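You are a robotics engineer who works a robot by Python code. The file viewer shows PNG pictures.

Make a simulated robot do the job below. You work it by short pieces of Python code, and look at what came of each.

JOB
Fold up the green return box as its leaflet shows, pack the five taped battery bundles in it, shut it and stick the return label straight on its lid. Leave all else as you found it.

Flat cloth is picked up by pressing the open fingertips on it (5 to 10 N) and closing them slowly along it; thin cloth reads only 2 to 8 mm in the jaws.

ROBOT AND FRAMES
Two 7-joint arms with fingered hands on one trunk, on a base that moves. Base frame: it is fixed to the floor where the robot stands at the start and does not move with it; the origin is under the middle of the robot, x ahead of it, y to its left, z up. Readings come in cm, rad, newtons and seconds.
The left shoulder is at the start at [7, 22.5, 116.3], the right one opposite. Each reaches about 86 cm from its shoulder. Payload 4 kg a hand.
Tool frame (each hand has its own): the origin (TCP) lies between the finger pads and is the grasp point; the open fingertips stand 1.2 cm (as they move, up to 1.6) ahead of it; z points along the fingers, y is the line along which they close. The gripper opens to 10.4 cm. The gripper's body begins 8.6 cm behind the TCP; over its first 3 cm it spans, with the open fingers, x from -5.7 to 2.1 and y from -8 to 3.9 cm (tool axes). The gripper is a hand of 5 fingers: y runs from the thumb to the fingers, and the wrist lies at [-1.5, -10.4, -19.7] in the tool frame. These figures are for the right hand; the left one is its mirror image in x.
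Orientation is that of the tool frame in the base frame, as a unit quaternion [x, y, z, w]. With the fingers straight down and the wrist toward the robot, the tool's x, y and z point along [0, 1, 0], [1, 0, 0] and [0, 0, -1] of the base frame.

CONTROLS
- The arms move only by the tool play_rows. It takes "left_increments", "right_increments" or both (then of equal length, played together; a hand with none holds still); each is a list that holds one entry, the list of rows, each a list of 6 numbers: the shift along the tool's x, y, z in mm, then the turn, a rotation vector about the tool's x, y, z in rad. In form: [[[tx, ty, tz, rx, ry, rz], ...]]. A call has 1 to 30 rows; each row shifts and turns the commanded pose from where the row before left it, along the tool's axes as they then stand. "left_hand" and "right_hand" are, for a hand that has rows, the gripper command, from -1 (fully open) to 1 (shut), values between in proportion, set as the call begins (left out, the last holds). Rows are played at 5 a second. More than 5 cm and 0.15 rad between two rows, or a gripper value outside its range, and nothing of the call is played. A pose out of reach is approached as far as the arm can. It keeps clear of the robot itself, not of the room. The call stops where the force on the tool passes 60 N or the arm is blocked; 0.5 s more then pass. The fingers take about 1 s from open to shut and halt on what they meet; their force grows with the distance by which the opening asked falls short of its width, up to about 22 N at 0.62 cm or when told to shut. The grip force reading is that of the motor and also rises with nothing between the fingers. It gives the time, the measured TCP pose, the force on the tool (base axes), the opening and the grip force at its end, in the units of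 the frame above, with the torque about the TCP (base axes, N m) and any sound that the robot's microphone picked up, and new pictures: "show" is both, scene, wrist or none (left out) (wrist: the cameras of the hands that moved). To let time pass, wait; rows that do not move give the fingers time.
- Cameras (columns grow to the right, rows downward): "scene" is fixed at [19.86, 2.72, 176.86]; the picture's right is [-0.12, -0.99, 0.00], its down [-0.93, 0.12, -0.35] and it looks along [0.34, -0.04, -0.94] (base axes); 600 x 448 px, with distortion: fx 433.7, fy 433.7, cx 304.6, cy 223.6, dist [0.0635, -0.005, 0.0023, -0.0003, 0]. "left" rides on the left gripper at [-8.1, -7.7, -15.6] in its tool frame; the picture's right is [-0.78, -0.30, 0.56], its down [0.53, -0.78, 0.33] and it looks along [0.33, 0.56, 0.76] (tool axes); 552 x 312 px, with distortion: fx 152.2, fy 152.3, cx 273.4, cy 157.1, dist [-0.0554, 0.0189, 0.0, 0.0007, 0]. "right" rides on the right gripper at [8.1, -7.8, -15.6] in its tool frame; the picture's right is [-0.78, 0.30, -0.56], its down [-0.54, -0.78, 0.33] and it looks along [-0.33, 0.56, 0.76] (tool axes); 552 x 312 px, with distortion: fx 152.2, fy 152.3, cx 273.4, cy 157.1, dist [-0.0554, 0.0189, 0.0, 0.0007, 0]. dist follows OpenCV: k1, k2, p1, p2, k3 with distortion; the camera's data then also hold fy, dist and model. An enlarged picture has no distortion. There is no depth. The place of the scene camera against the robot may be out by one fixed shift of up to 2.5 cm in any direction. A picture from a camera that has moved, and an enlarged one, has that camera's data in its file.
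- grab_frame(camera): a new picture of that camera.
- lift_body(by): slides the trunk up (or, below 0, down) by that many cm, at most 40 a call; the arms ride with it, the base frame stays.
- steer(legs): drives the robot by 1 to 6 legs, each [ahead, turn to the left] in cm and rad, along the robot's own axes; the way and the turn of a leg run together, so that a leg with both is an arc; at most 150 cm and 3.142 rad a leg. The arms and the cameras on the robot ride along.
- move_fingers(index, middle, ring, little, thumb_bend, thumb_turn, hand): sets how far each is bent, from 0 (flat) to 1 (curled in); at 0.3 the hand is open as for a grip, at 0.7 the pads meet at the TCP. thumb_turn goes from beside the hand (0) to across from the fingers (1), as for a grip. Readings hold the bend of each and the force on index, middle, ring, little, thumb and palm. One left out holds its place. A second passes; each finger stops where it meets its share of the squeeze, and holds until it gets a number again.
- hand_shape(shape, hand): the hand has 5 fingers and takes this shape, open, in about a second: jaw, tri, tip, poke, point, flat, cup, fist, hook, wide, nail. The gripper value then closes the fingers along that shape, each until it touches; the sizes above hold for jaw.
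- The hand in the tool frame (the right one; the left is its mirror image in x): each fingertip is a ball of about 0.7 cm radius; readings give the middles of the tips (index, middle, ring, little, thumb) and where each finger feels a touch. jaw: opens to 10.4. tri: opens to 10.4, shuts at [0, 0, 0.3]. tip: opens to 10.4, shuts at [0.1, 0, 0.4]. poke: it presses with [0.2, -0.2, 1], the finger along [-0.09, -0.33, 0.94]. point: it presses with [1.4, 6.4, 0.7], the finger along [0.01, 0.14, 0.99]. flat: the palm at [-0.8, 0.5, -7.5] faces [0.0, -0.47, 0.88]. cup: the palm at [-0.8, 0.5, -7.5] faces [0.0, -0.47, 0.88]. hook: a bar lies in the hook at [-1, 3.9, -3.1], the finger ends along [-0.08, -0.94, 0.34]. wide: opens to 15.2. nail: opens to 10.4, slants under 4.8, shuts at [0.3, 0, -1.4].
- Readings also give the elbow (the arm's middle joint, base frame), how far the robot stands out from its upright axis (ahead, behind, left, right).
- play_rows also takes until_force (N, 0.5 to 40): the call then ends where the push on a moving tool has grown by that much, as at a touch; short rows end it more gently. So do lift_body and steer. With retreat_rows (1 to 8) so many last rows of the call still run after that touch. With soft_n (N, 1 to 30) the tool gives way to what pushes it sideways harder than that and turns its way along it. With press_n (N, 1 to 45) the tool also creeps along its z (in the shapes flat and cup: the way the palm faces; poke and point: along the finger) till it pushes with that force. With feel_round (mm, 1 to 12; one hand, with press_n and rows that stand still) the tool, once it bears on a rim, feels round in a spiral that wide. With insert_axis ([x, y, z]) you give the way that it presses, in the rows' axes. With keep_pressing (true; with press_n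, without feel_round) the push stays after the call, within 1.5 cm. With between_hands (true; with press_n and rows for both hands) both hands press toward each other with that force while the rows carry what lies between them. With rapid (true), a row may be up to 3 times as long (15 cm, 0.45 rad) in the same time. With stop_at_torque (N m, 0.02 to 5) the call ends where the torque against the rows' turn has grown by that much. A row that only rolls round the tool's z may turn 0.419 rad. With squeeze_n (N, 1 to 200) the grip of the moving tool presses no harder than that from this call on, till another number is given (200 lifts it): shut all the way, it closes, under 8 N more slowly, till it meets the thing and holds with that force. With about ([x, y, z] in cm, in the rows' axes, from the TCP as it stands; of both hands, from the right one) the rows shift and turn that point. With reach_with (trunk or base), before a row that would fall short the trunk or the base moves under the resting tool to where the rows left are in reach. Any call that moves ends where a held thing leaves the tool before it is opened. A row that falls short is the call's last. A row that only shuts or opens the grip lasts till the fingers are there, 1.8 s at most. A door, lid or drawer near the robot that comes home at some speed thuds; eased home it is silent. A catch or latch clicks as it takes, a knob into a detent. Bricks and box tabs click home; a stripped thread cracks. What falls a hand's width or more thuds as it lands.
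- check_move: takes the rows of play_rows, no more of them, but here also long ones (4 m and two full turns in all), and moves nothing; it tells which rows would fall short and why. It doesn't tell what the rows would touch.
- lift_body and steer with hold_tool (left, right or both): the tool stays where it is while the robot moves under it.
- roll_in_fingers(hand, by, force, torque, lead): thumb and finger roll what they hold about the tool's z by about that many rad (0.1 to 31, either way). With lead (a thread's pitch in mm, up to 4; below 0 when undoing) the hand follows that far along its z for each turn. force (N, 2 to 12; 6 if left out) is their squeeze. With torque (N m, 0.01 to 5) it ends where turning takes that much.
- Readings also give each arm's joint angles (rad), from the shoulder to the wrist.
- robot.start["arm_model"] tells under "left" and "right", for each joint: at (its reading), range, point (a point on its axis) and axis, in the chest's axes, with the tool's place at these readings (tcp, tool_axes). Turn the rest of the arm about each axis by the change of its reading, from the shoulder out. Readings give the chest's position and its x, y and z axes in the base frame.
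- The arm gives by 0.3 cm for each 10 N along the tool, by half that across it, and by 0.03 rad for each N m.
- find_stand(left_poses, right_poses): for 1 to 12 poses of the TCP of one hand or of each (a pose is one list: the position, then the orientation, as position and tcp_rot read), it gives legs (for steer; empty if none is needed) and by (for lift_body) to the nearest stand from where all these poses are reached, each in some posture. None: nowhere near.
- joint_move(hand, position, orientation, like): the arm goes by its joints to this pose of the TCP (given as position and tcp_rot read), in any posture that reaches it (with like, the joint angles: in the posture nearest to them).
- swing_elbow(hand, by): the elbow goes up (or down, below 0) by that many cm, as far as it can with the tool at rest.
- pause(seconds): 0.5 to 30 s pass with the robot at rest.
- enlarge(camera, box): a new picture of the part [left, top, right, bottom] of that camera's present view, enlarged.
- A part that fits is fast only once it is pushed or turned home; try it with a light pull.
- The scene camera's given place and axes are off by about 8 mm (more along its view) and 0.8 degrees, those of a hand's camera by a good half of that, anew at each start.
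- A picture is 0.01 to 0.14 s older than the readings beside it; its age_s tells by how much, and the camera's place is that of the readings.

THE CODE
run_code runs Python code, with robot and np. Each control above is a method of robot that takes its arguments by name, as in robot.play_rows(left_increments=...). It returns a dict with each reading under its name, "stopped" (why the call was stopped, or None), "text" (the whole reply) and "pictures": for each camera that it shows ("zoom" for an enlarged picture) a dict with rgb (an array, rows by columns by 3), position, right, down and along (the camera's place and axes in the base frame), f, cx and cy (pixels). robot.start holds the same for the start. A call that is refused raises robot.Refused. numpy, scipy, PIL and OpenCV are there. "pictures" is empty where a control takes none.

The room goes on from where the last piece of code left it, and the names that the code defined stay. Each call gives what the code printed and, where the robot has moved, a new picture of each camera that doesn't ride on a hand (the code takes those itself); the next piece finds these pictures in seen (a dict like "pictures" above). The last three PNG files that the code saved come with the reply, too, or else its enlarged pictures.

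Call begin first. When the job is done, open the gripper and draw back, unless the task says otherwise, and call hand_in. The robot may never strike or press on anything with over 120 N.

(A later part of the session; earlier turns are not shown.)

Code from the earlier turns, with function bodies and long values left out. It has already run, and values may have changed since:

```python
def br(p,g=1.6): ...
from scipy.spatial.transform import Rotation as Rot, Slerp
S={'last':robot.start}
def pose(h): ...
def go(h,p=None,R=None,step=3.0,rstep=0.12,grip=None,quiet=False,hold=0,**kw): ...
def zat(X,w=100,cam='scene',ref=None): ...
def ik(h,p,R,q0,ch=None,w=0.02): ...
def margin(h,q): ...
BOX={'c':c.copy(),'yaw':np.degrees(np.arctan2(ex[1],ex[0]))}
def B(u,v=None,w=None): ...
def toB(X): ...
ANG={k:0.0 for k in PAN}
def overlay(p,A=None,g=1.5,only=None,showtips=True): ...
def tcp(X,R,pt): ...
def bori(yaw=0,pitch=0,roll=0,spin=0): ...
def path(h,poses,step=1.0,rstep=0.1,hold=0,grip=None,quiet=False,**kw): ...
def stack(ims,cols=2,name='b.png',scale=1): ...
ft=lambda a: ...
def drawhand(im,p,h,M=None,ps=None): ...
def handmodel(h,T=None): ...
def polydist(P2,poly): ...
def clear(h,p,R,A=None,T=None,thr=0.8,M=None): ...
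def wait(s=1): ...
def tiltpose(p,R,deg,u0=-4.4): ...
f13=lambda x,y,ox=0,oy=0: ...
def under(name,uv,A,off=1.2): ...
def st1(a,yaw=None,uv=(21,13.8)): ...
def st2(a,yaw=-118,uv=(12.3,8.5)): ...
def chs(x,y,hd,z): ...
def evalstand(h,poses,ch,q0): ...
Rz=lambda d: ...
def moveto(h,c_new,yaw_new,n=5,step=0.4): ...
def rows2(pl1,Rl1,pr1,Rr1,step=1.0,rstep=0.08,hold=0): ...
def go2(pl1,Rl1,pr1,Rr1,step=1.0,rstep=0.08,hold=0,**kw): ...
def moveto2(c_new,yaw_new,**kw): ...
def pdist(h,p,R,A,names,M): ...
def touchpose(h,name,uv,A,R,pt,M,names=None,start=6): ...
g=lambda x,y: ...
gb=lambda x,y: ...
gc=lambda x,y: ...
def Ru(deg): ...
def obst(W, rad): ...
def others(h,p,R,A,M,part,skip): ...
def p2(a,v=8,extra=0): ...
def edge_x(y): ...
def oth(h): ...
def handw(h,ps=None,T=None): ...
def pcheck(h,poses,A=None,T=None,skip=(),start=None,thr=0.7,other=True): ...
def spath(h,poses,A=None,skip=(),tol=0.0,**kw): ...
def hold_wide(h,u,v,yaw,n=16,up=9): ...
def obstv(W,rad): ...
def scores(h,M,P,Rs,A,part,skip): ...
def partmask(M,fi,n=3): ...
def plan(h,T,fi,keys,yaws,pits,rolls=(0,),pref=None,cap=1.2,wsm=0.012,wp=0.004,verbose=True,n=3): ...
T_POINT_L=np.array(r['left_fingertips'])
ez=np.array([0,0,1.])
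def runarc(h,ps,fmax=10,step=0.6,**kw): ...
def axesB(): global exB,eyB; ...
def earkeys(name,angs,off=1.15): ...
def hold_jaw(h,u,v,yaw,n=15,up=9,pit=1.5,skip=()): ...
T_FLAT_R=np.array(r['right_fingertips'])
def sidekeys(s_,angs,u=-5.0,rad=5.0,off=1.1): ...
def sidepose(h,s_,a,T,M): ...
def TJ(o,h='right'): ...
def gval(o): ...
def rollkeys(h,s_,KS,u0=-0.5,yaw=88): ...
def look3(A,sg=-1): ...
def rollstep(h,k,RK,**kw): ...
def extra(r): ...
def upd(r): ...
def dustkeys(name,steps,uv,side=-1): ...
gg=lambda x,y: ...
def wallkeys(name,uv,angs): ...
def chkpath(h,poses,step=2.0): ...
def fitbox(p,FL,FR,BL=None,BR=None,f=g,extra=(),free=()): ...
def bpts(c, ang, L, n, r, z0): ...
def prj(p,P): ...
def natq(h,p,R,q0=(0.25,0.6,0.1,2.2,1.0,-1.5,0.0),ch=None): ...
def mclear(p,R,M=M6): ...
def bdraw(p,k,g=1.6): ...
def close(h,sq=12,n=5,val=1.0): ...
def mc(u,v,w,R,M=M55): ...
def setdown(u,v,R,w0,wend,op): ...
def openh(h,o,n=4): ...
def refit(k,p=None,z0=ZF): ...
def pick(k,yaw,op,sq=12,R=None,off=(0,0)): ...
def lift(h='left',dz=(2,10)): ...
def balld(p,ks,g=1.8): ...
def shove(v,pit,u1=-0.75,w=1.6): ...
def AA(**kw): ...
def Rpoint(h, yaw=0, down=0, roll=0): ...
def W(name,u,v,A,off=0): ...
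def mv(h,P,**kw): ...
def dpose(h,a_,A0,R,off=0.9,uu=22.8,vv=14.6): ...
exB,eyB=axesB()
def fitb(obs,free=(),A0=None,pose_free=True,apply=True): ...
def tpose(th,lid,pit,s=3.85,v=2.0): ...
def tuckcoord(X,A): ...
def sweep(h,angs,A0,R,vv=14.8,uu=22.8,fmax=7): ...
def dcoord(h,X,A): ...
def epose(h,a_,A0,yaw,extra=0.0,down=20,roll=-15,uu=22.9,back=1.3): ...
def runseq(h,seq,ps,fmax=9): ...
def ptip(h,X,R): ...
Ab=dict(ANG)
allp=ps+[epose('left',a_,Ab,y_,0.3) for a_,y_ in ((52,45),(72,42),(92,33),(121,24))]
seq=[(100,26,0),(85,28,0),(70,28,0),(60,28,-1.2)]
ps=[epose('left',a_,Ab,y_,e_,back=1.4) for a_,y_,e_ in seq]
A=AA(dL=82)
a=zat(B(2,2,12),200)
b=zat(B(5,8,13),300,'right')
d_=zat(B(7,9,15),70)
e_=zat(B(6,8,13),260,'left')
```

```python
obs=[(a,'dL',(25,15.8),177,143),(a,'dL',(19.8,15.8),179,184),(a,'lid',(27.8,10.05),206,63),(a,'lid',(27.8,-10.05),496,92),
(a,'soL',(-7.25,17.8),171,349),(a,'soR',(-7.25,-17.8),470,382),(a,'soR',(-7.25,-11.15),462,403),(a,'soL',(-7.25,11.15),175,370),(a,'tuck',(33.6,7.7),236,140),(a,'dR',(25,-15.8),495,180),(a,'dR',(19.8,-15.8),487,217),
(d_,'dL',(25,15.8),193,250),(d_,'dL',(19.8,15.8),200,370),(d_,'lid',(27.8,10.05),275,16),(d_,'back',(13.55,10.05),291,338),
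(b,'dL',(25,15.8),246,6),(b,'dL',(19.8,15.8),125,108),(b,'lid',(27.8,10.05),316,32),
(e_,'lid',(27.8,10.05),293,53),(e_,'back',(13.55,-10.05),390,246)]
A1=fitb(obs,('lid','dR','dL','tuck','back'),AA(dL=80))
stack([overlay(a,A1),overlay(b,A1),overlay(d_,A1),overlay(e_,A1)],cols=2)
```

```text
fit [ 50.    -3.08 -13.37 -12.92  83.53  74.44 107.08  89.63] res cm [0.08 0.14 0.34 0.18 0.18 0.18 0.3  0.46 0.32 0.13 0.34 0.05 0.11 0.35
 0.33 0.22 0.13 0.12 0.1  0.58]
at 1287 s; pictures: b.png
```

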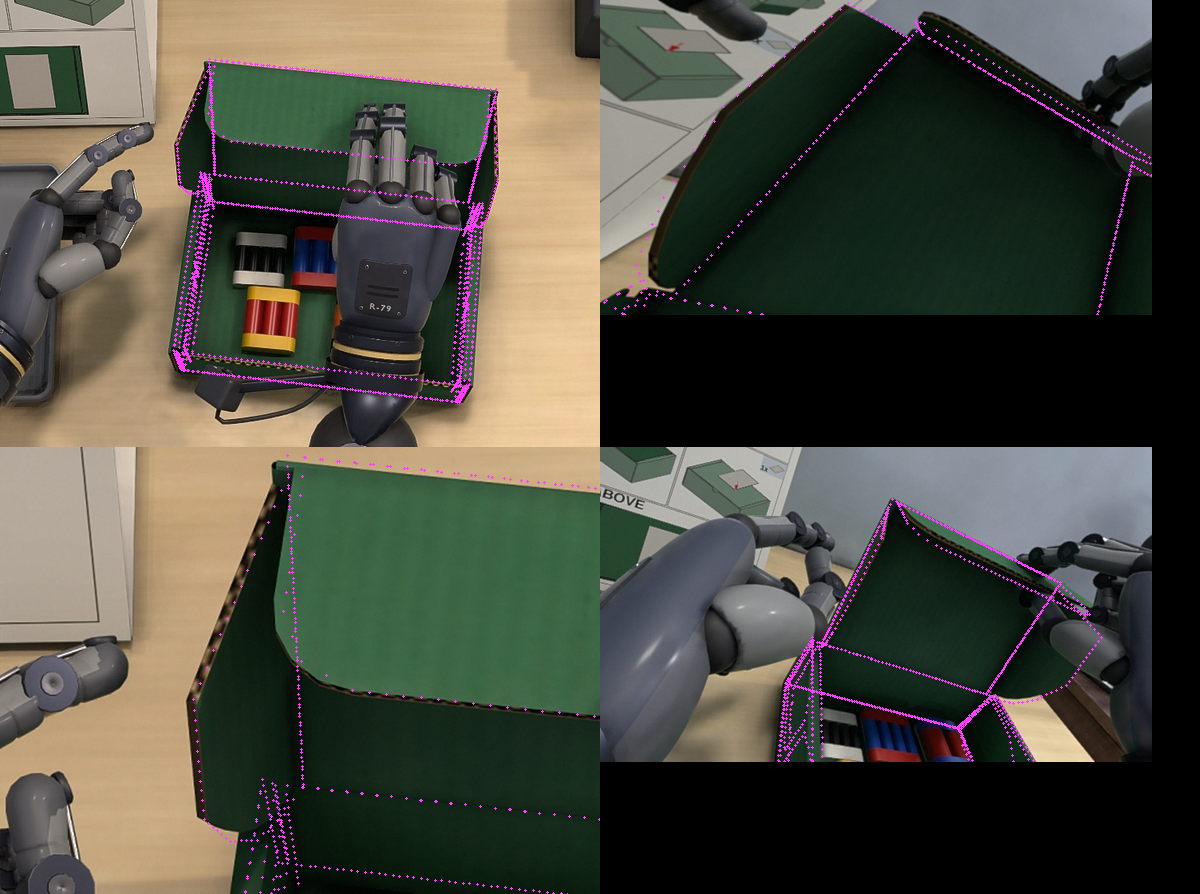

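```python
ANG.update(lid=-12.9,tuck=99,dR=85,dL=76); Ab=dict(ANG)
seq=[(75,28,0),(90,28,0.2),(102,28,0.3),(114,26,0.3),(125,26,0.2)]
ps=[epose('left',a_,Ab,y_,e_,back=1.4) for a_,y_,e_ in seq]
print(pcheck('left',ps,A=AA(dL=0),skip=('dL',),thr=1.5))
runseq('left',seq,ps)
d0=zat(B(7,9,15),70)
seq=[(108,26,0),(88,28,0),(70,28,0),(60,28,-1.5)]
ps=[epose('left',a_,Ab,y_,e_,back=1.4) for a_,y_,e_ in seq]
runseq('left',seq,ps)
wait(2)
A=AA(dL=85)
b=zat(B(5,8,13),300,'right'); d_=zat(B(7,9,15),70)
stack([overlay(d0,AA(dL=127)),overlay(b,A),overlay(d_,A)],cols=3)
```

```text
{}
(75, 28, 0) F uvw [0.3 0.7 0. ] [0.4, 0.0, 0.0, 0.0, 0.1, 0.0] other [-0.6 -0.4  5.1] None
(90, 28, 0.2) F uvw [1.3 1.  1.2] [1.2, 0.1, 0.1, 0.1, 0.0, 0.0] other [-1.3 -0.8  5.2] None
(102, 28, 0.3) F uvw [-0.1  1.8  0.7] [1.7, 0.0, 0.0, 0.0, 0.0, 0.0] other [-0.8 -0.8  4.6] None
(114, 26, 0.3) F uvw [-1.4  2.  -0.1] [2.2, 0.0, 0.1, 0.0, 0.0, 0.0] other [-0.5 -1.3  5.5] None
(125, 26, 0.2) F uvw [-1.5  1.8  0.2] [2.4, 0.0, 0.1, 0.0, 0.0, 0.0] other [ 0.9 -1.3  3.6] None
(108, 26, 0) F uvw [-0.   1.4  0. ] [0.9, 0.0, 0.0, 0.0, 0.0, 0.1] other [ 0.7 -1.6  3.5] None
(88, 28, 0) F uvw [ 0.3 -0.1  0.2] [0.2, 0.1, 0.0, 0.0, 0.0, 0.0] other [-0.4 -1.1  4.5] None
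(70, 28, 0) F uvw [-0.6  0.8 -0.1] [0.1, 0.0, 0.0, 0.0, 0.0, 0.0] other [-1.3 -1.8  5.7] None
(60, 28, -1.5) F uvw [ 0.3 -0.1 -0.1] [0.1, 0.0, 0.0, 0.0, 0.0, 0.1] other [-0.4 -2.3  5.5] None
at 1300 s; pictures: scene, b.png
```

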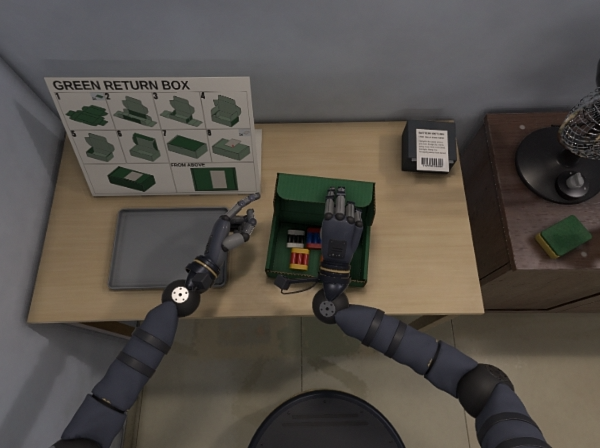

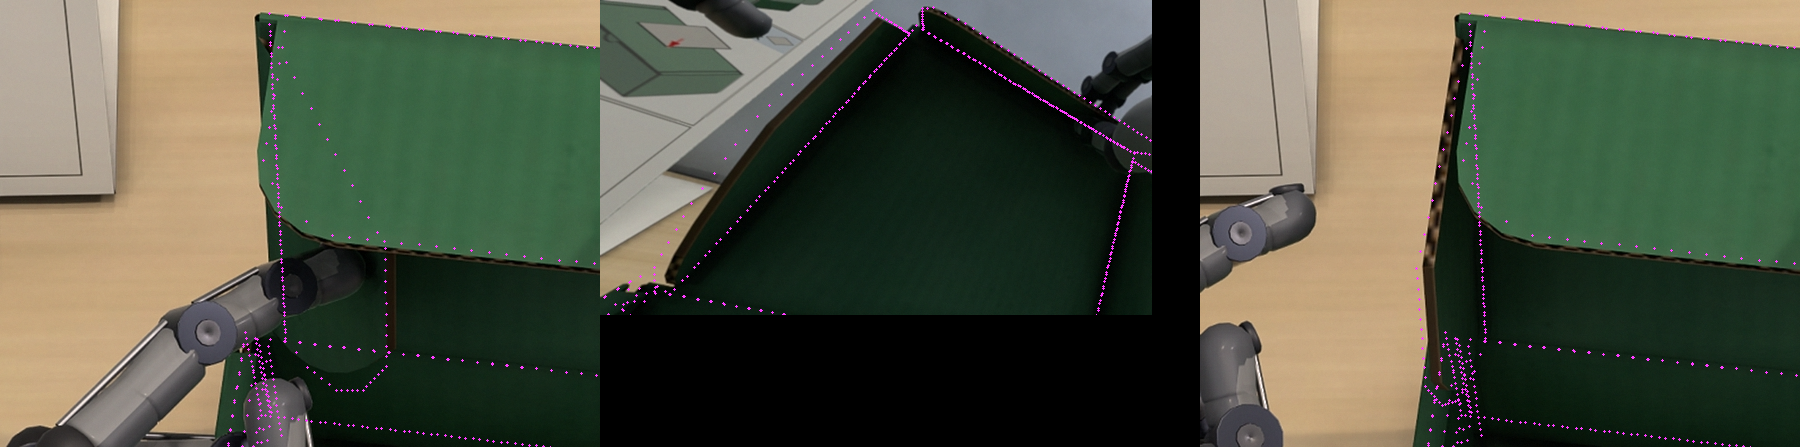

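```python
ANG.update(dL=87); Ab=dict(ANG)
p_,R_=pose('left')
go('left',p_+eyB*5-exB*3+ez*1,R_,step=1.5)
print(tuckcoord(pose('right')[0],ANG),toB(pose('right')[0]))
s_=3.65
keys=[(90,-10,72),(80,-6,68),(74,0,68),(74,10,72),(74,20,78),(74,30,84),(74,40,88)]
ps=[tpose(*k,s=s_,v=-1.9)[0] for k in keys]
print(chkpath('right',ps)); print(pcheck('right',ps[-1:],A=tpose(*keys[-1])[1],start=ps[-1],thr=1.5))
for k,(p_,R_) in list(zip(keys,ps))[:6]:
    r=path('right',[(p_,R_)],step=0.5,rstep=0.04,quiet=True)
    L=S['last']; print(k,np.round(toB(pose('right')[0]),1),L['right_contact_force'],L['right_finger forces'])
    if np.linalg.norm(L['right_contact_force'])>8: break
A=tpose(*k)[1]
a=zat(B(2,0,10),200); b=zat(B(2,4,11),300,'left'); c_=zat(B(2,4,10),330,'right')
stack([overlay(a,A),overlay(b,A),overlay(c_,A),br(a),br(b),br(c_)],cols=3)
```

```text
l pB [-2.67 17.81 14.33] F [-0.3, 0.8, 0.1] w 0.0 ff [0.0, 0.1, 0.0, 0.0, 0.0, 0.0] mg 0.53 
[ 4.01 -2.18 -0.14] [ 6.42 -2.18 20.32]
every row is in reach
{'idx-tuck': -0.8, 'mid-tuck': -0.7, 'ring-tuck': 1.1, 'thumb-tuck': -0.3}
(90, -10, 72) [ 6.2 -2.  20.9] [-0.7, -2.4, 2.7] [7.6, 6.7, 0.0, 0.0, 11.4, 0.0]
(80, -6, 68) [ 5.3 -1.8 21.3] [-0.1, -1.4, 1.4] [6.7, 6.1, 0.0, 0.0, 11.4, 0.0]
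(74, 0, 68) [ 3.8 -1.8 21.6] [0.1, -0.5, 0.2] [6.0, 5.3, 0.0, 0.0, 11.6, 0.1]
(74, 10, 72) [ 1.  -1.9 20.8] [1.4, 0.7, 1.3] [7.1, 6.6, 0.0, 0.0, 11.6, 0.0]
(74, 20, 78) [-1.3 -2.  19.6] [0.8, 0.7, 4.3] [9.4, 6.1, 0.1, 0.0, 11.7, 0.1]
(74, 30, 84) [-3.3 -1.9 17.9] [-1.6, -2.6, 7.0] [10.5, 9.3, 0.0, 0.0, 12.8, 0.0]
at 1309 s; pictures: scene, b.png
```

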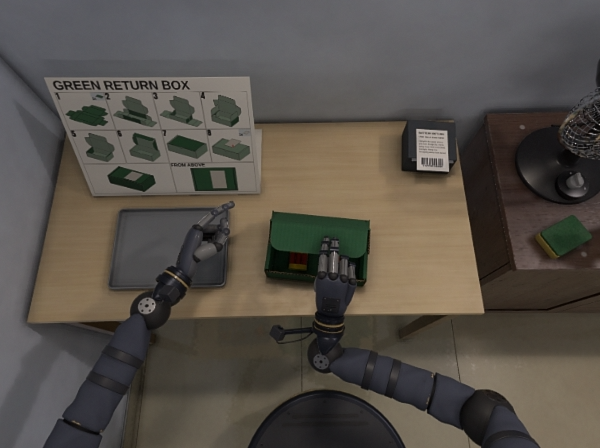

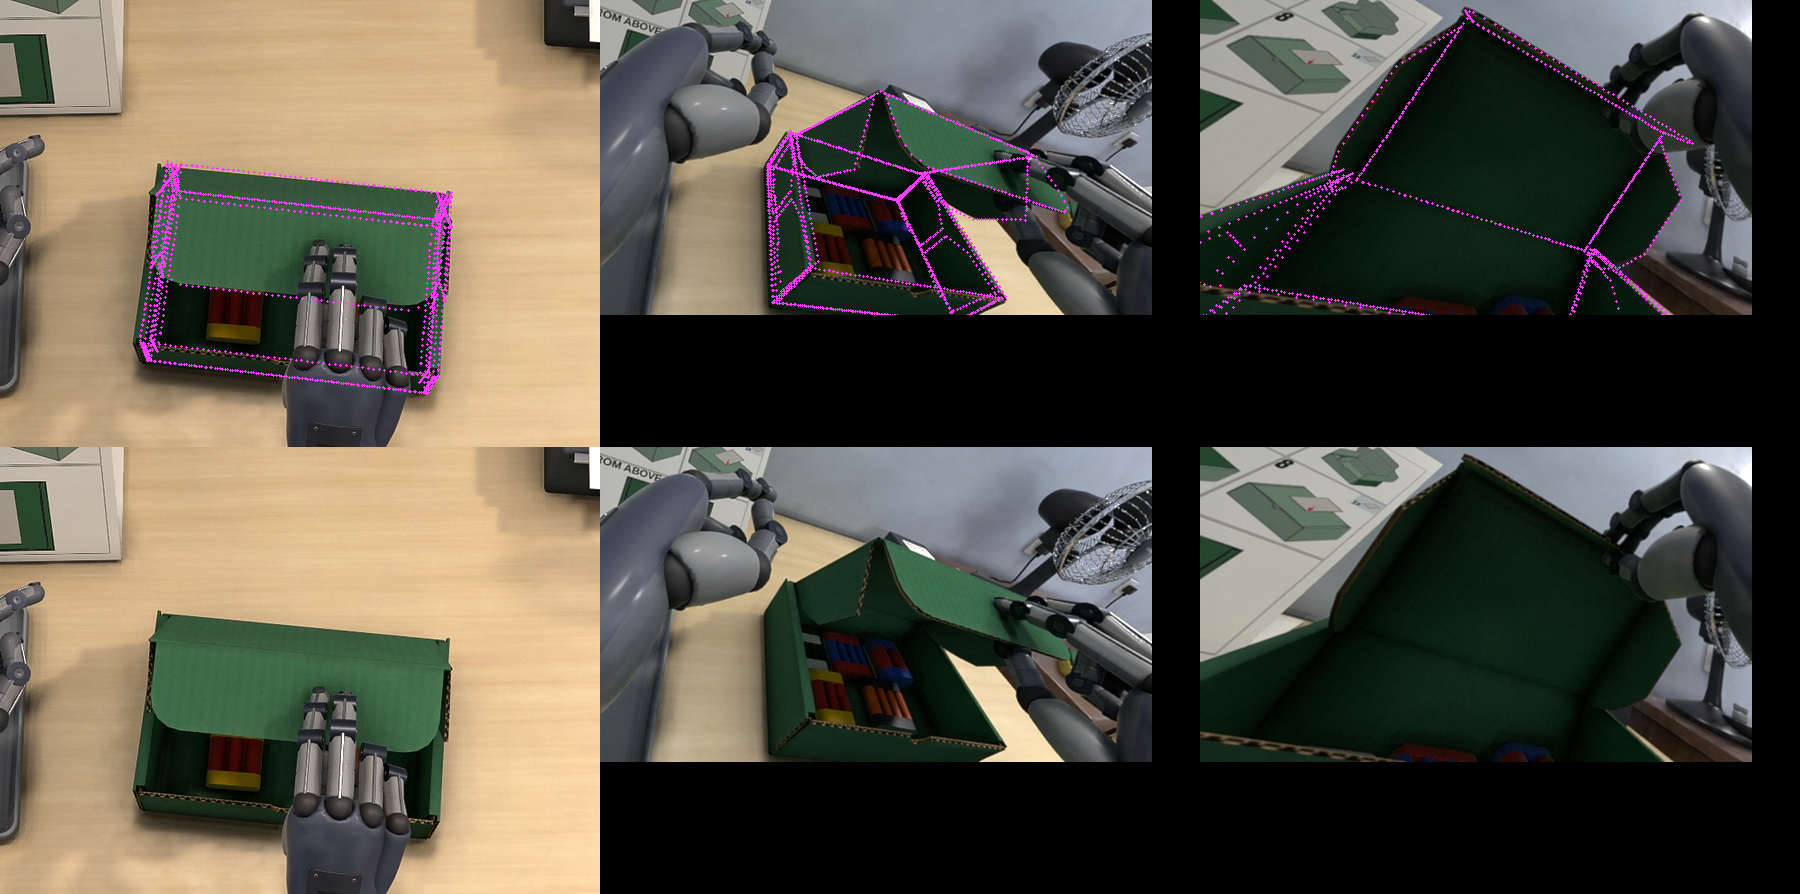

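```python
wait(1); print(S['last']['right_contact_force'],S['last']['right_moment'])
ims=[br(zat(B(5,10.2,7),70,'right'),3),br(zat(B(5,-10.2,7),50,'right'),3),br(zat(B(5,10.2,7),60,'left'),2.2),br(zat(B(5,-10.2,7),40,'left'),2.6),br(zat(B(4,10.5,8),45),2),br(zat(B(4,-10.5,8),45),2)]
stack(ims,cols=2)
```

```text
[-2.0, -2.6, 6.3] [-0.05, -0.26, -0.01]
at 1310 s; pictures: scene, b.png
```

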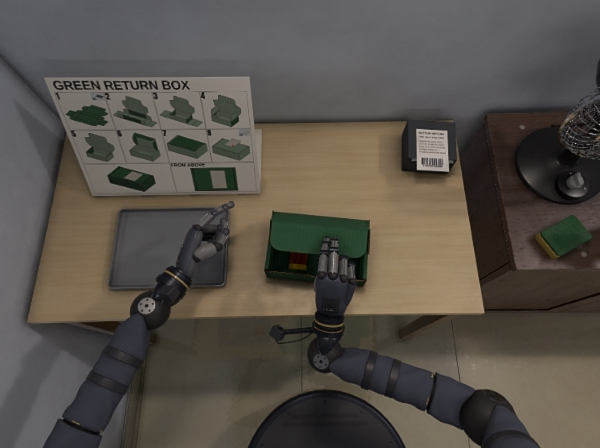

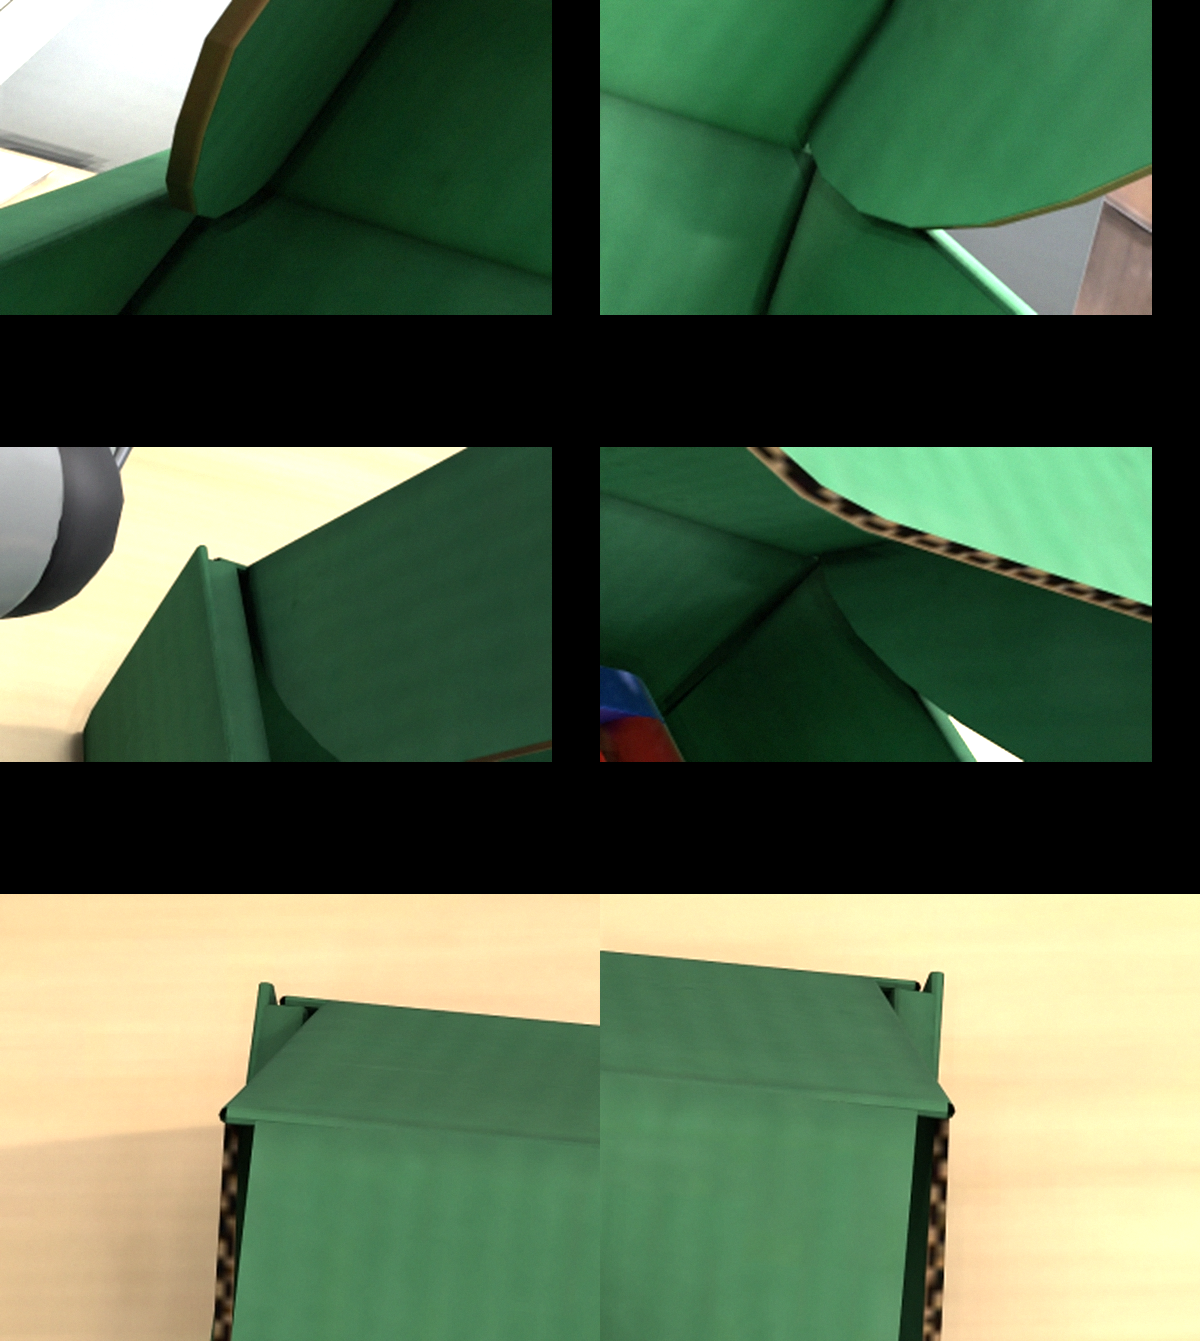

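```python
keys=[(72,37,89),(72,44,94)]
ps=[tpose(*k,s=s_,v=-1.9)[0] for k in keys]
print(chkpath('right',ps)); print(pcheck('right',ps[-1:],A=tpose(*keys[-1])[1],start=ps[-1],thr=2.5))
for k,(p_,R_) in list(zip(keys,ps)):
    r=path('right',[(p_,R_)],step=0.5,rstep=0.04,quiet=True)
    L=S['last']; print(k,np.round(toB(pose('right')[0]),1),L['right_contact_force'],L['right_moment'],L['right_finger forces'],r['stopped'])
    if np.linalg.norm(L['right_contact_force'])>12: break
A=tpose(*k)[1]
a=zat(B(2,0,10),200); b=zat(B(0,4,9),260,'left'); c_=zat(B(2,4,10),330,'right')
stack([overlay(a,A),overlay(b,A),br(c_,2.2)],cols=3)
print(S['last']['right_joint angles'],S['last']['right_elbow'])
```

```text
every row is in reach
{'idx-lid': 2.2, 'mid-lid': 2.3, 'idx-tuck': -0.6, 'mid-tuck': -0.5, 'ring-tuck': 1.0, 'lit-tuck': 2.3, 'thumb-tuck': -0.2}
(72, 37, 89) [-5.  -2.  16.5] [-2.9, -1.9, 5.6] [-0.01, -0.25, 0.0] [10.4, 8.3, 0.1, 0.1, 12.2, 0.1] None
(72, 44, 94) [-6.  -1.8 15. ] [-4.5, 0.0, 7.0] [-0.01, -0.25, -0.01] [10.7, 9.6, 0.0, 0.1, 12.7, 0.0] None
[0.45, 0.124, -1.393, 1.243, -1.824, -1.611, 1.957] [11.23, -26.15, 91.14]
at 1313 s; pictures: scene, b.png
```

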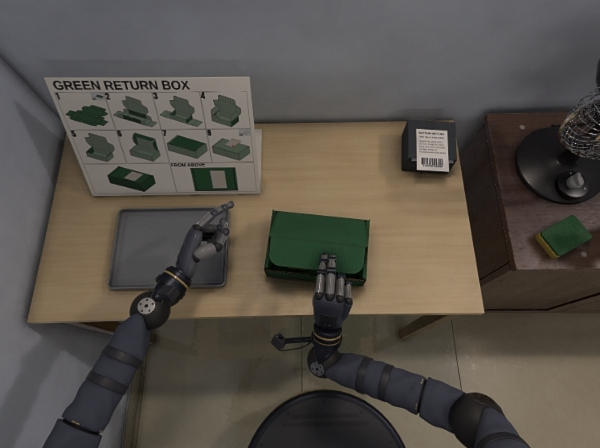

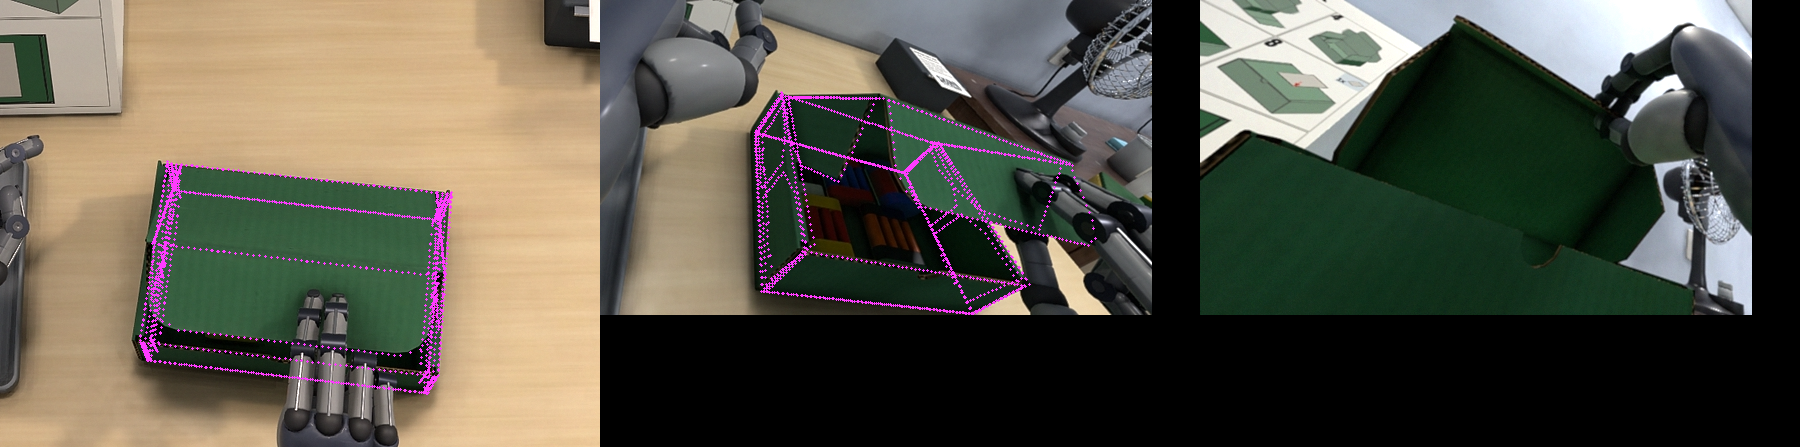

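```python
keys=[(72,38,92),(72,32,90),(72,27,88),(72,22,86),(72,17,84)]
for k in keys:
    p_,R_=tpose(*k,s=s_,v=-1.9)[0]
    r=path('right',[(p_,R_)],step=0.5,rstep=0.04,quiet=True)
    L=S['last']; print(k,np.round(toB(pose('right')[0]),1),L['right_contact_force'],L['right_moment'],L['right_finger forces'],r['stopped'])
    if L['right_contact_force'][2]<1.2: break
openh('right',3.5)
p_,R_=pose('right')
go('right',p_-R_.apply([0,0,4.5])+ez*0.7,R_,step=1.0)
A=tpose(*k)[1]
a=zat(B(2,0,10),200); b=zat(B(0,4,11),260,'left'); c_=zat(B(2,2,12),330,'right')
stack([overlay(a,A),overlay(b,A),overlay(c_,A)],cols=3)
```

```text
(72, 38, 92) [-4.9 -2.  16.1] [-1.1, 0.2, 3.6] [-0.03, -0.1, 0.0] [8.7, 6.7, 0.0, 0.0, 11.6, 0.1] None
(72, 32, 90) [-3.7 -1.9 17.4] [-0.3, -0.6, 0.7] [0.01, -0.07, -0.03] [7.8, 5.0, 0.0, 0.0, 11.4, 0.0] None
 open: w 3.63 ff [0.1, 0.0, 0.0, 0.0, 0.0, 0.0] F [-0.3, 0.8, -0.5]
r pB [-7.97 -1.9  18.09] F [-0.3, 0.2, 0.3] w 3.63 ff [0.0, 0.0, 0.1, 0.0, 0.0, 0.1] mg 0.45
at 1318 s; pictures: scene, b.png
```

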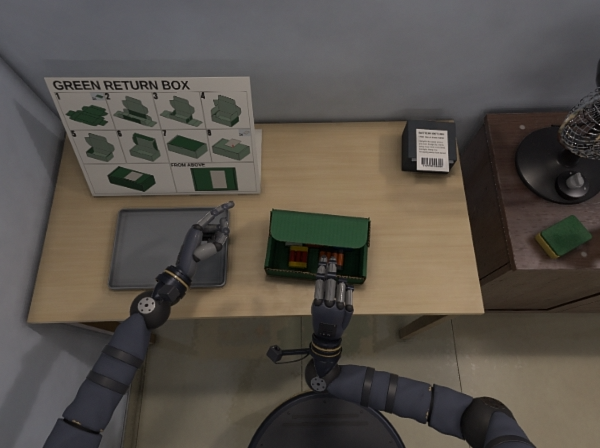

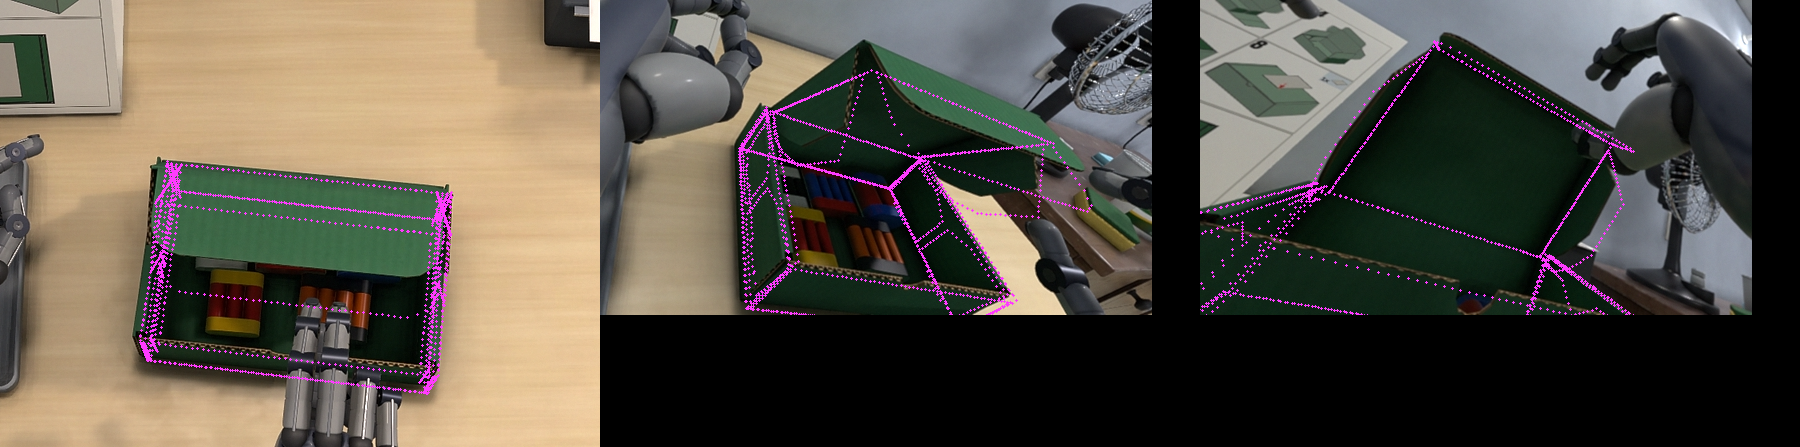

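```python
ANG.update(lid=20,tuck=70)
mv('right',[(B(-10,-6,20),bori(5,70)),(B(-7,-22,18),bori(25,40))],step=2.5)
a=zat(B(2,0,10),190); b=zat(B(0,2,11),270,'left'); c_=zat(B(0,-2,11),270,'right')
stack([br(a),br(b),br(c_)],cols=3)
print(np.round(T_FLAT_R,1).tolist())
```

```text
r pB [ -7.02 -22.12  18.1 ] F [0.2, -1.0, -0.2] w 3.67 ff [0.0, 0.0, 0.0, 0.0, 0.0, 0.1] mg 0.17 
[[1.2, 9.6, -2.4], [-1.1, 10.6, -1.9], [-3.3, 9.7, -2.4], [-5.5, 7.5, -3.6], [4.1, 5.6, -4.8]]
at 1321 s; pictures: scene, b.png
```

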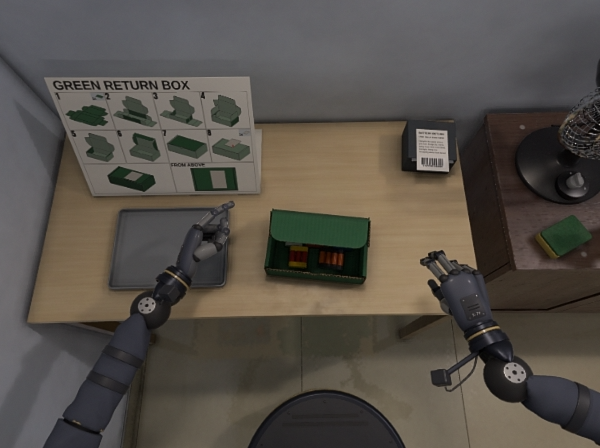

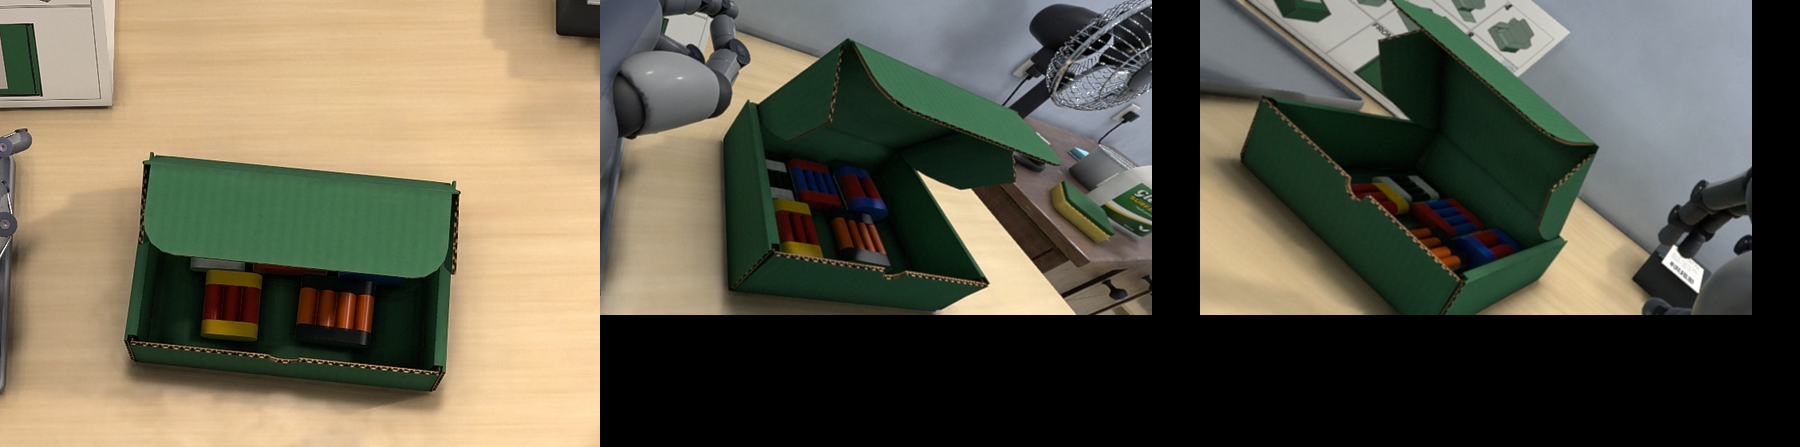

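```python
obs=[(a,'lid',(27.8,10.05),146,162),(a,'lid',(27.8,-10.05),458,192),(a,'soL',(7.25,17.8),153,154),(a,'soR',(7.25,-17.8),453,182),
(a,'soL',(-7.25,17.8),127,339),(a,'soR',(-7.25,-17.8),444,370),(a,'soR',(-7.25,-11.15),434,390),(a,'soL',(-7.25,11.15),133,360),(a,'tuck',(33.6,7.7),180,255),(a,'tuck',(33.6,-7.7),410,277),(a,'dL',(25,15.8),141,243),(a,'dR',(25,-15.8),454,272),
(a,'front',(-13.5,10.95),133,344),(a,'front',(-13.5,-10.95),439,373),
(b,'lid',(27.8,10.05),249,40),(b,'soL',(7.25,17.8),150,102),(b,'soL',(-7.25,17.8),172,250),(b,'soL',(-7.25,11.15),131,290),(b,'front',(-13.5,-10.95),386,283),(b,'dL',(19.8,15.8),231,123),(b,'dR',(19.8,-15.8),363,189),(b,'dR',(25,-15.8),413,181),
(c_,'lid',(27.8,-10.05),397,146),(c_,'soR',(7.25,-17.8),365,239),(c_,'soR',(7.25,-11.15),338,277),(c_,'soR',(-7.25,-17.8),265,281),(c_,'front',(-13.5,10.95),63,99),(c_,'soL',(-7.25,11.15),42,160),(c_,'dL',(25,15.8),180,42),(c_,'dR',(25,-15.8),354,190)]
A1=fitb(obs,('lid','tuck','dR','dL','front','soL','soR'),AA())
for k in ('lid','tuck','dR','dL','front'): ANG[k]=A1[k]
stack([overlay(a,A1),overlay(b,A1),overlay(c_,A1)],cols=3)
def Rflat(h,down=50,yaw=0,lean=0):
    s=1 if h=='right' else -1
    d=np.radians(down); f=np.array([0,s*np.cos(d),-np.sin(d)]); n=np.array([-1.,0,0])
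    y=0.88*f-0.47*n; z=0.47*f+0.88*n; y/=np.linalg.norm(y); z-=y*(y@z); z/=np.linalg.norm(z)
    Rb=Rot.from_matrix(np.c_[np.cross(y,z),y,z])
    return Rz(BOX['yaw'])*Rz(-s*yaw)*Rot.from_rotvec([0,np.radians(lean),0])*Rb
q0=np.array([0.25,0.6,0.1,2.0,1.0,-1.3,0.0]); q1=np.array(S['last']['right_joint angles']); print(q1)
for nm,R,T,fi in [('flat60',Rflat('right',60),T_FLAT_R,1),('flat75',Rflat('right',75),T_FLAT_R,1),('flat60l',Rflat('right',60,0,10),T_FLAT_R,1),('flat45l',Rflat('right',45,0,10),T_FLAT_R,1)]:
    p_=tcp(B(8.5,1.0,2.6),R,T[fi]); out=[]
    for x,z in ((-7.8,120.6),(-2,120.6),(-2,116),(2,118)):
        q,e=ik('right',p_,R,q0,chs(x,0,-5.5,z)); out.append((round(float(margin('right',q).min()),2),round(float(e),1)))
    print(nm,out,np.round(q,1),clear('right',p_,R,AA(lid=40),T=T,thr=1.0))
```

```text
fit [ 50.44  -2.98 -12.63  22.7   92.77  81.86  96.07  89.44  88.13  89.17] res cm [0.19 0.11 0.15 0.24 0.11 0.22 0.2  0.46 0.28 0.2  0.94 0.35 0.1  0.12
 0.2  0.21 0.06 0.3  0.33 3.61 0.42 0.3  0.48 0.25 0.07 0.33 0.09 0.41
 0.94 0.14]
[ 0.47  1.22 -1.13  2.34 -0.54 -0.78  1.61]
flat60 [(0.09, 2.2), (0.27, 0.0), (0.2, 0.0), (0.23, 0.0)] [ 0.9  0.2 -0.7  1.1  1.3 -1.8  0.6] {'idx-back': 0.1, 'mid-back': 0.1, 'ring-back': 0.1, 'lit-back': 0.1, 'idx-lid': 0.5, 'mid-lid': 0.3, 'ring-lid': 0.8, 'lit-lid': 0.9}
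flat75 [(0.09, 3.1), (0.24, 0.0), (0.14, 0.0), (0.14, 0.0)] [ 1.   0.1 -0.8  1.   1.2 -1.9  0.8] {'idx-back': 0.1, 'mid-back': 0.1, 'ring-back': 0.1, 'lit-back': 0.1, 'idx-lid': 0.5, 'mid-lid': 0.2, 'ring-lid': 0.7, 'lit-lid': 0.6}
flat60l [(0.09, 4.9), (0.09, 1.2), (0.09, 0.3), (0.12, 0.0)] [ 1.   0.  -0.6  0.7  1.3 -1.9  0.5] {'idx-back': 0.5, 'mid-back': 0.1, 'ring-back': 0.1, 'lit-back': 0.3, 'mid-lid': 0.9}
flat45l [(0.09, 4.5), (0.09, 0.8), (0.18, 0.0), (0.18, 0.0)] [ 0.9  0.1 -0.5  0.8  1.4 -1.8  0.4] {'idx-back': 0.5, 'mid-back': 0.1, 'ring-back': -0.0, 'lit-back': 0.0, 'mid-lid': 0.9}
at 1321 s; pictures: b.png
```

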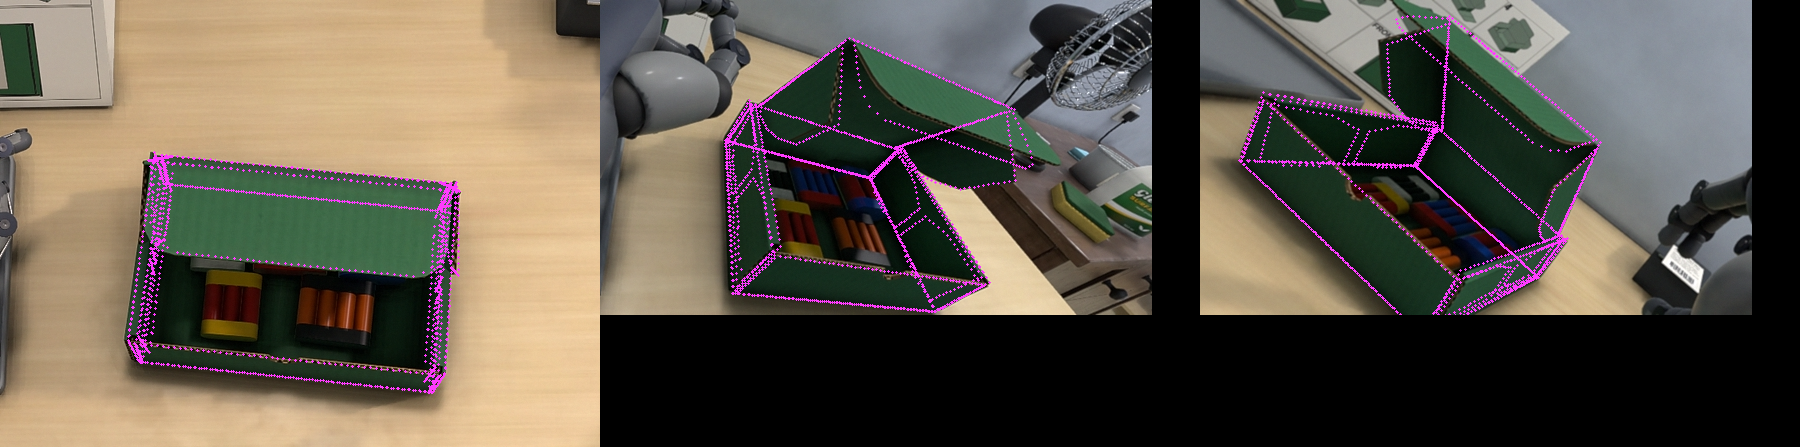

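```python
ANG.update(tuck=70,dL=88,dR=84,lid=22.5,front=89.5)
Tc=np.array([[0.88,0.87,0.37],[-0.85,0.92,0.4],[-2.41,-0.66,-5.54],[-3.54,-0.74,-6.18],[-0.04,-0.92,0.32]])
def test(nm,p_,R,T):
    out=[]
    for x,z in ((-7.8,120.6),(-3,120.6),(-3,116),(1,119)):
        q,e=ik('right',p_,R,q0,chs(x,0,-5.5,z)); out.append((round(float(margin('right',q).min()),2),round(float(e),1)))
    print(nm,out,np.round(q,1),clear('right',p_,R,AA(lid=35),T=T,thr=0.9))
for yaw,pit,ro in ((90,0,0),(90,20,0),(90,20,-8),(90,20,8),(75,20,0),(75,30,0),(90,35,0)):
    R=bori(yaw,pit,ro); test(('tri',yaw,pit,ro),B(9.4,-0.5,3.2),R,Tc)
for d,y in ((30,0),(40,0),(40,10),(25,10)):
    R=Rflat('right',d,y); test(('flat',d,y),tcp(B(8.5,2.0,4.2),R,T_FLAT_R[1]),R,T_FLAT_R)
print(bori(90,20,8).apply([0,0,1])@exB)
stack([overlay(b,ANG),overlay(c_,ANG)],cols=2)
```

```text
('tri', 90, 0, 0) [(0.09, 1.1), (0.41, 0.0), (0.44, 0.0), (0.48, 0.0)] [ 0.8  0.1 -0.6  1.1  1.  -1.3 -1. ] {'idx-back': -0.0, 'thumb-back': -0.0, 'idx-lid': -0.0, 'thumb-lid': 0.0, 'cam-lid': 0.1, 'cam-tuck': 0.2, 'cam-dR': 0.6}
('tri', 90, 20, 0) [(0.09, 1.2), (0.43, 0.0), (0.54, 0.0), (0.55, 0.0)] [ 0.7  0.1 -0.5  1.1  1.3 -1.2 -1.2] {'idx-back': -0.0, 'thumb-back': -0.3, 'idx-lid': 0.0, 'thumb-lid': -0.3}
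('tri', 90, 20, -8) [(0.25, 0.0), (0.5, 0.0), (0.6, 0.0), (0.59, 0.0)] [ 0.6  0.2 -0.5  1.2  1.3 -1.1 -1.3] {'idx-back': -0.4, 'thumb-back': -0.8, 'idx-lid': -0.3, 'thumb-lid': -0.8}
('tri', 90, 20, 8) [(0.09, 2.5), (0.33, 0.0), (0.44, 0.0), (0.45, 0.0)] [ 0.7  0.1 -0.3  0.9  1.2 -1.4 -1.2] {'idx-back': 0.2, 'thumb-back': 0.1, 'idx-lid': 0.4, 'thumb-lid': 0.1}
('tri', 75, 20, 0) [(0.35, 0.0), (0.51, 0.0), (0.57, 0.0), (0.57, 0.0)] [ 0.5  0.2 -0.5  1.3  1.1 -1.  -0.9] {'idx-back': 0.4, 'thumb-back': -1.4, 'idx-lid': 0.6, 'thumb-lid': -1.4, 'cam-lid': 0.4, 'cam-tuck': 0.3, 'cam-dR': -1.2}
('tri', 75, 30, 0) [(0.41, 0.0), (0.47, 0.0), (0.59, 0.0), (0.56, 0.0)] [ 0.5  0.2 -0.4  1.3  1.3 -1.  -1.2] {'idx-back': 0.4, 'thumb-back': -1.4, 'idx-lid': 0.5, 'thumb-lid': -1.6, 'palm-lid': 0.1, 'palm-dR': 0.2, 'cam-dR': 0.4}
('tri', 90, 35, 0) [(0.09, 2.2), (0.43, 0.0), (0.49, 0.0), (0.52, 0.0)] [ 0.6  0.1 -0.4  0.9  1.6 -1.2 -1.5] {'idx-back': -0.0, 'thumb-back': -0.6, 'idx-lid': 0.0, 'thumb-lid': -0.6}
('flat', 30, 0) [(0.09, 2.9), (0.22, 0.0), (0.26, 0.0), (0.3, 0.0)] [ 0.7  0.2 -0.4  0.9  1.5 -1.7  0.1] {'idx-back': 0.2, 'mid-back': 0.1, 'ring-back': 0.1, 'lit-back': 0.1, 'palm-back': 0.6, 'idx-lid': 0.2, 'mid-lid': 0.3, 'ring-lid': 0.9, 'palm-lid': 0.6}
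('flat', 40, 0) [(0.09, 2.2), (0.3, 0.0), (0.24, 0.0), (0.33, 0.0)] [ 0.8  0.2 -0.6  1.   1.5 -1.7  0.3] {'idx-back': 0.2, 'mid-back': 0.1, 'ring-back': 0.1, 'lit-back': 0.1, 'idx-lid': 0.2, 'mid-lid': 0.2, 'ring-lid': 0.8}
('flat', 40, 10) [(0.29, 0.0), (0.47, 0.0), (0.39, 0.0), (0.39, 0.0)] [ 0.6  0.2 -0.4  1.2  1.3 -1.6  0.5] {'idx-back': 0.3, 'mid-back': -0.3, 'ring-back': -0.3, 'lit-back': -0.8, 'palm-back': 0.8, 'idx-lid': 0.3, 'mid-lid': -0.3, 'ring-lid': -0.1, 'lit-lid': -0.4, 'palm-lid': -0.0, 'lit-dR': 0.8, 'palm-dR': 0.7}
('flat', 25, 10) [(0.09, 0.7), (0.42, 0.0), (0.46, 0.0), (0.46, 0.0)] [ 0.6  0.2 -0.4  1.1  1.5 -1.5  0.2] {'idx-back': 0.2, 'mid-back': -0.5, 'ring-back': -0.7, 'lit-back': -0.9, 'palm-back': -1.5, 'idx-lid': 0.2, 'mid-lid': -0.5, 'ring-lid': -0.8, 'lit-lid': -0.3, 'thumb-lid': 0.2, 'palm-lid': -1.4, 'lit-ebR': 0.1, 'palm-ebR': -0.9, 'lit-soR': 0.4, 'palm-soR': -1.0, 'lit-spR': 0.4, 'palm-spR': -1.2, 'lit-siR': -0.2, 'palm-siR': -1.2, 'lit-dR': -0.1, 'thumb-dR': 0.4, 'palm-dR': -1.4}
-0.13077993598406573
at 1321 s; pictures: b.png
```

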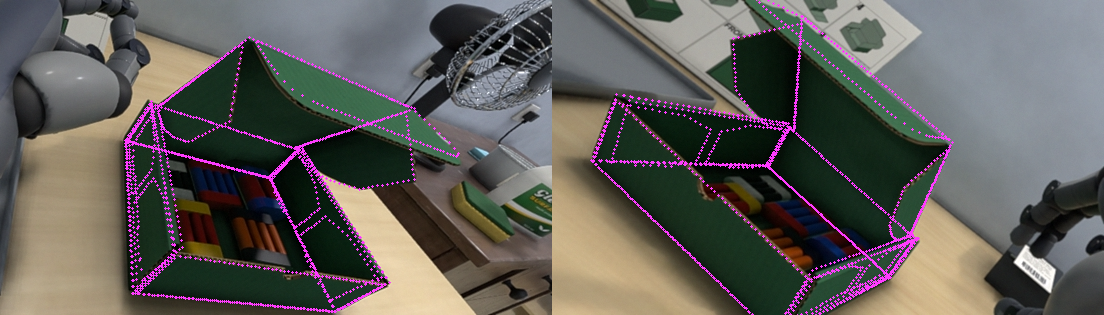

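```python
ANG.update(tuck=75)
go('right',B(-6,-27,17),bori(35,30),step=2.5)
go('left',B(-6,22,18),Rpoint('left',35,35,-15),step=2.5)
r=robot.steer(legs=[[5.5,0]]); upd(r); print(S['last']['robot x, y, heading'],S['last']['chest position'],toB(pose('left')[0]),toB(pose('right')[0]))
Rl=bori(-20,18)
def lpose(lid,R=Rl,off=0.95,uu=26.2,v=1.0): return ptip('left',W('lid',uu,v,AA(lid=lid),off),R)
p0=lpose(22.5,off=2.3)[0]
P=[(B(-3,16,24),bori(-40,25)),(p0+ez*5,Rl),(p0,Rl)]
arc=[lpose(l_) for l_ in (22.5,30,38,46,54,61)]
print(chkpath('left',P+arc))
for l_,(p_,R_) in zip((22.5,30,38,46,54,61),arc): print(l_,clear('left',p_,R_,AA(lid=l_),T=T_POINT_L,thr=1.0))
print(pcheck('left',P))
```

```text
r pB [ -6.   -26.89  16.93] F [-0.4, 0.3, -0.5] w 3.67 ff [0.0, 0.0, 0.1, 0.1, 0.0, 0.0] mg 0.30 
l pB [-6.09 22.04 17.95] F [0.3, -0.4, 0.5] w 0.0 ff [0.0, 0.0, 0.0, 0.1, 0.1, 0.0] mg 0.14 
[-2.63, -0.42, -0.096] [-1.98, -0.29, 120.57] [-0.47 22.64 17.82] [ -0.37 -26.09  16.85]
left hand would fall short: row 5, 6, 7, 8, 9, 10, 11, 12, 13, 14, 15, 16, 17 (row 5: joint 3, 5 at its end (1 is at the shoulder); short by 0.9 cm and 0.035 rad; another posture of the arm reaches the last pose; with reach_with the robot looks for a place from which the rows are in reach)
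22.5 {'idx-lid': -0.2, 'idx-tuck': -0.1, 'mid-tuck': -0.7, 'ring-tuck': -0.2, 'thumb-tuck': -0.8}
30 {'idx-lid': -0.2, 'idx-tuck': 0.2, 'mid-tuck': -0.1, 'ring-tuck': 0.5, 'thumb-tuck': -0.0}
38 {'idx-lid': -0.2, 'idx-tuck': 0.4, 'mid-tuck': 0.5, 'ring-tuck': 0.9, 'thumb-tuck': 0.6}
46 {'idx-lid': -0.2, 'idx-tuck': 0.6, 'mid-tuck': 0.9, 'thumb-tuck': 1.0}
54 {'idx-lid': -0.2, 'idx-tuck': 0.8}
61 {'idx-lid': -0.2, 'idx-tuck': 0.9}
{'thumb-tuck': -0.4, 'mid-lid': 0.6, 'thumb-lid': 0.6, 'mid-tuck': -0.3, 'ring-tuck': 0.1}
at 1325 s; pictures: scene
```

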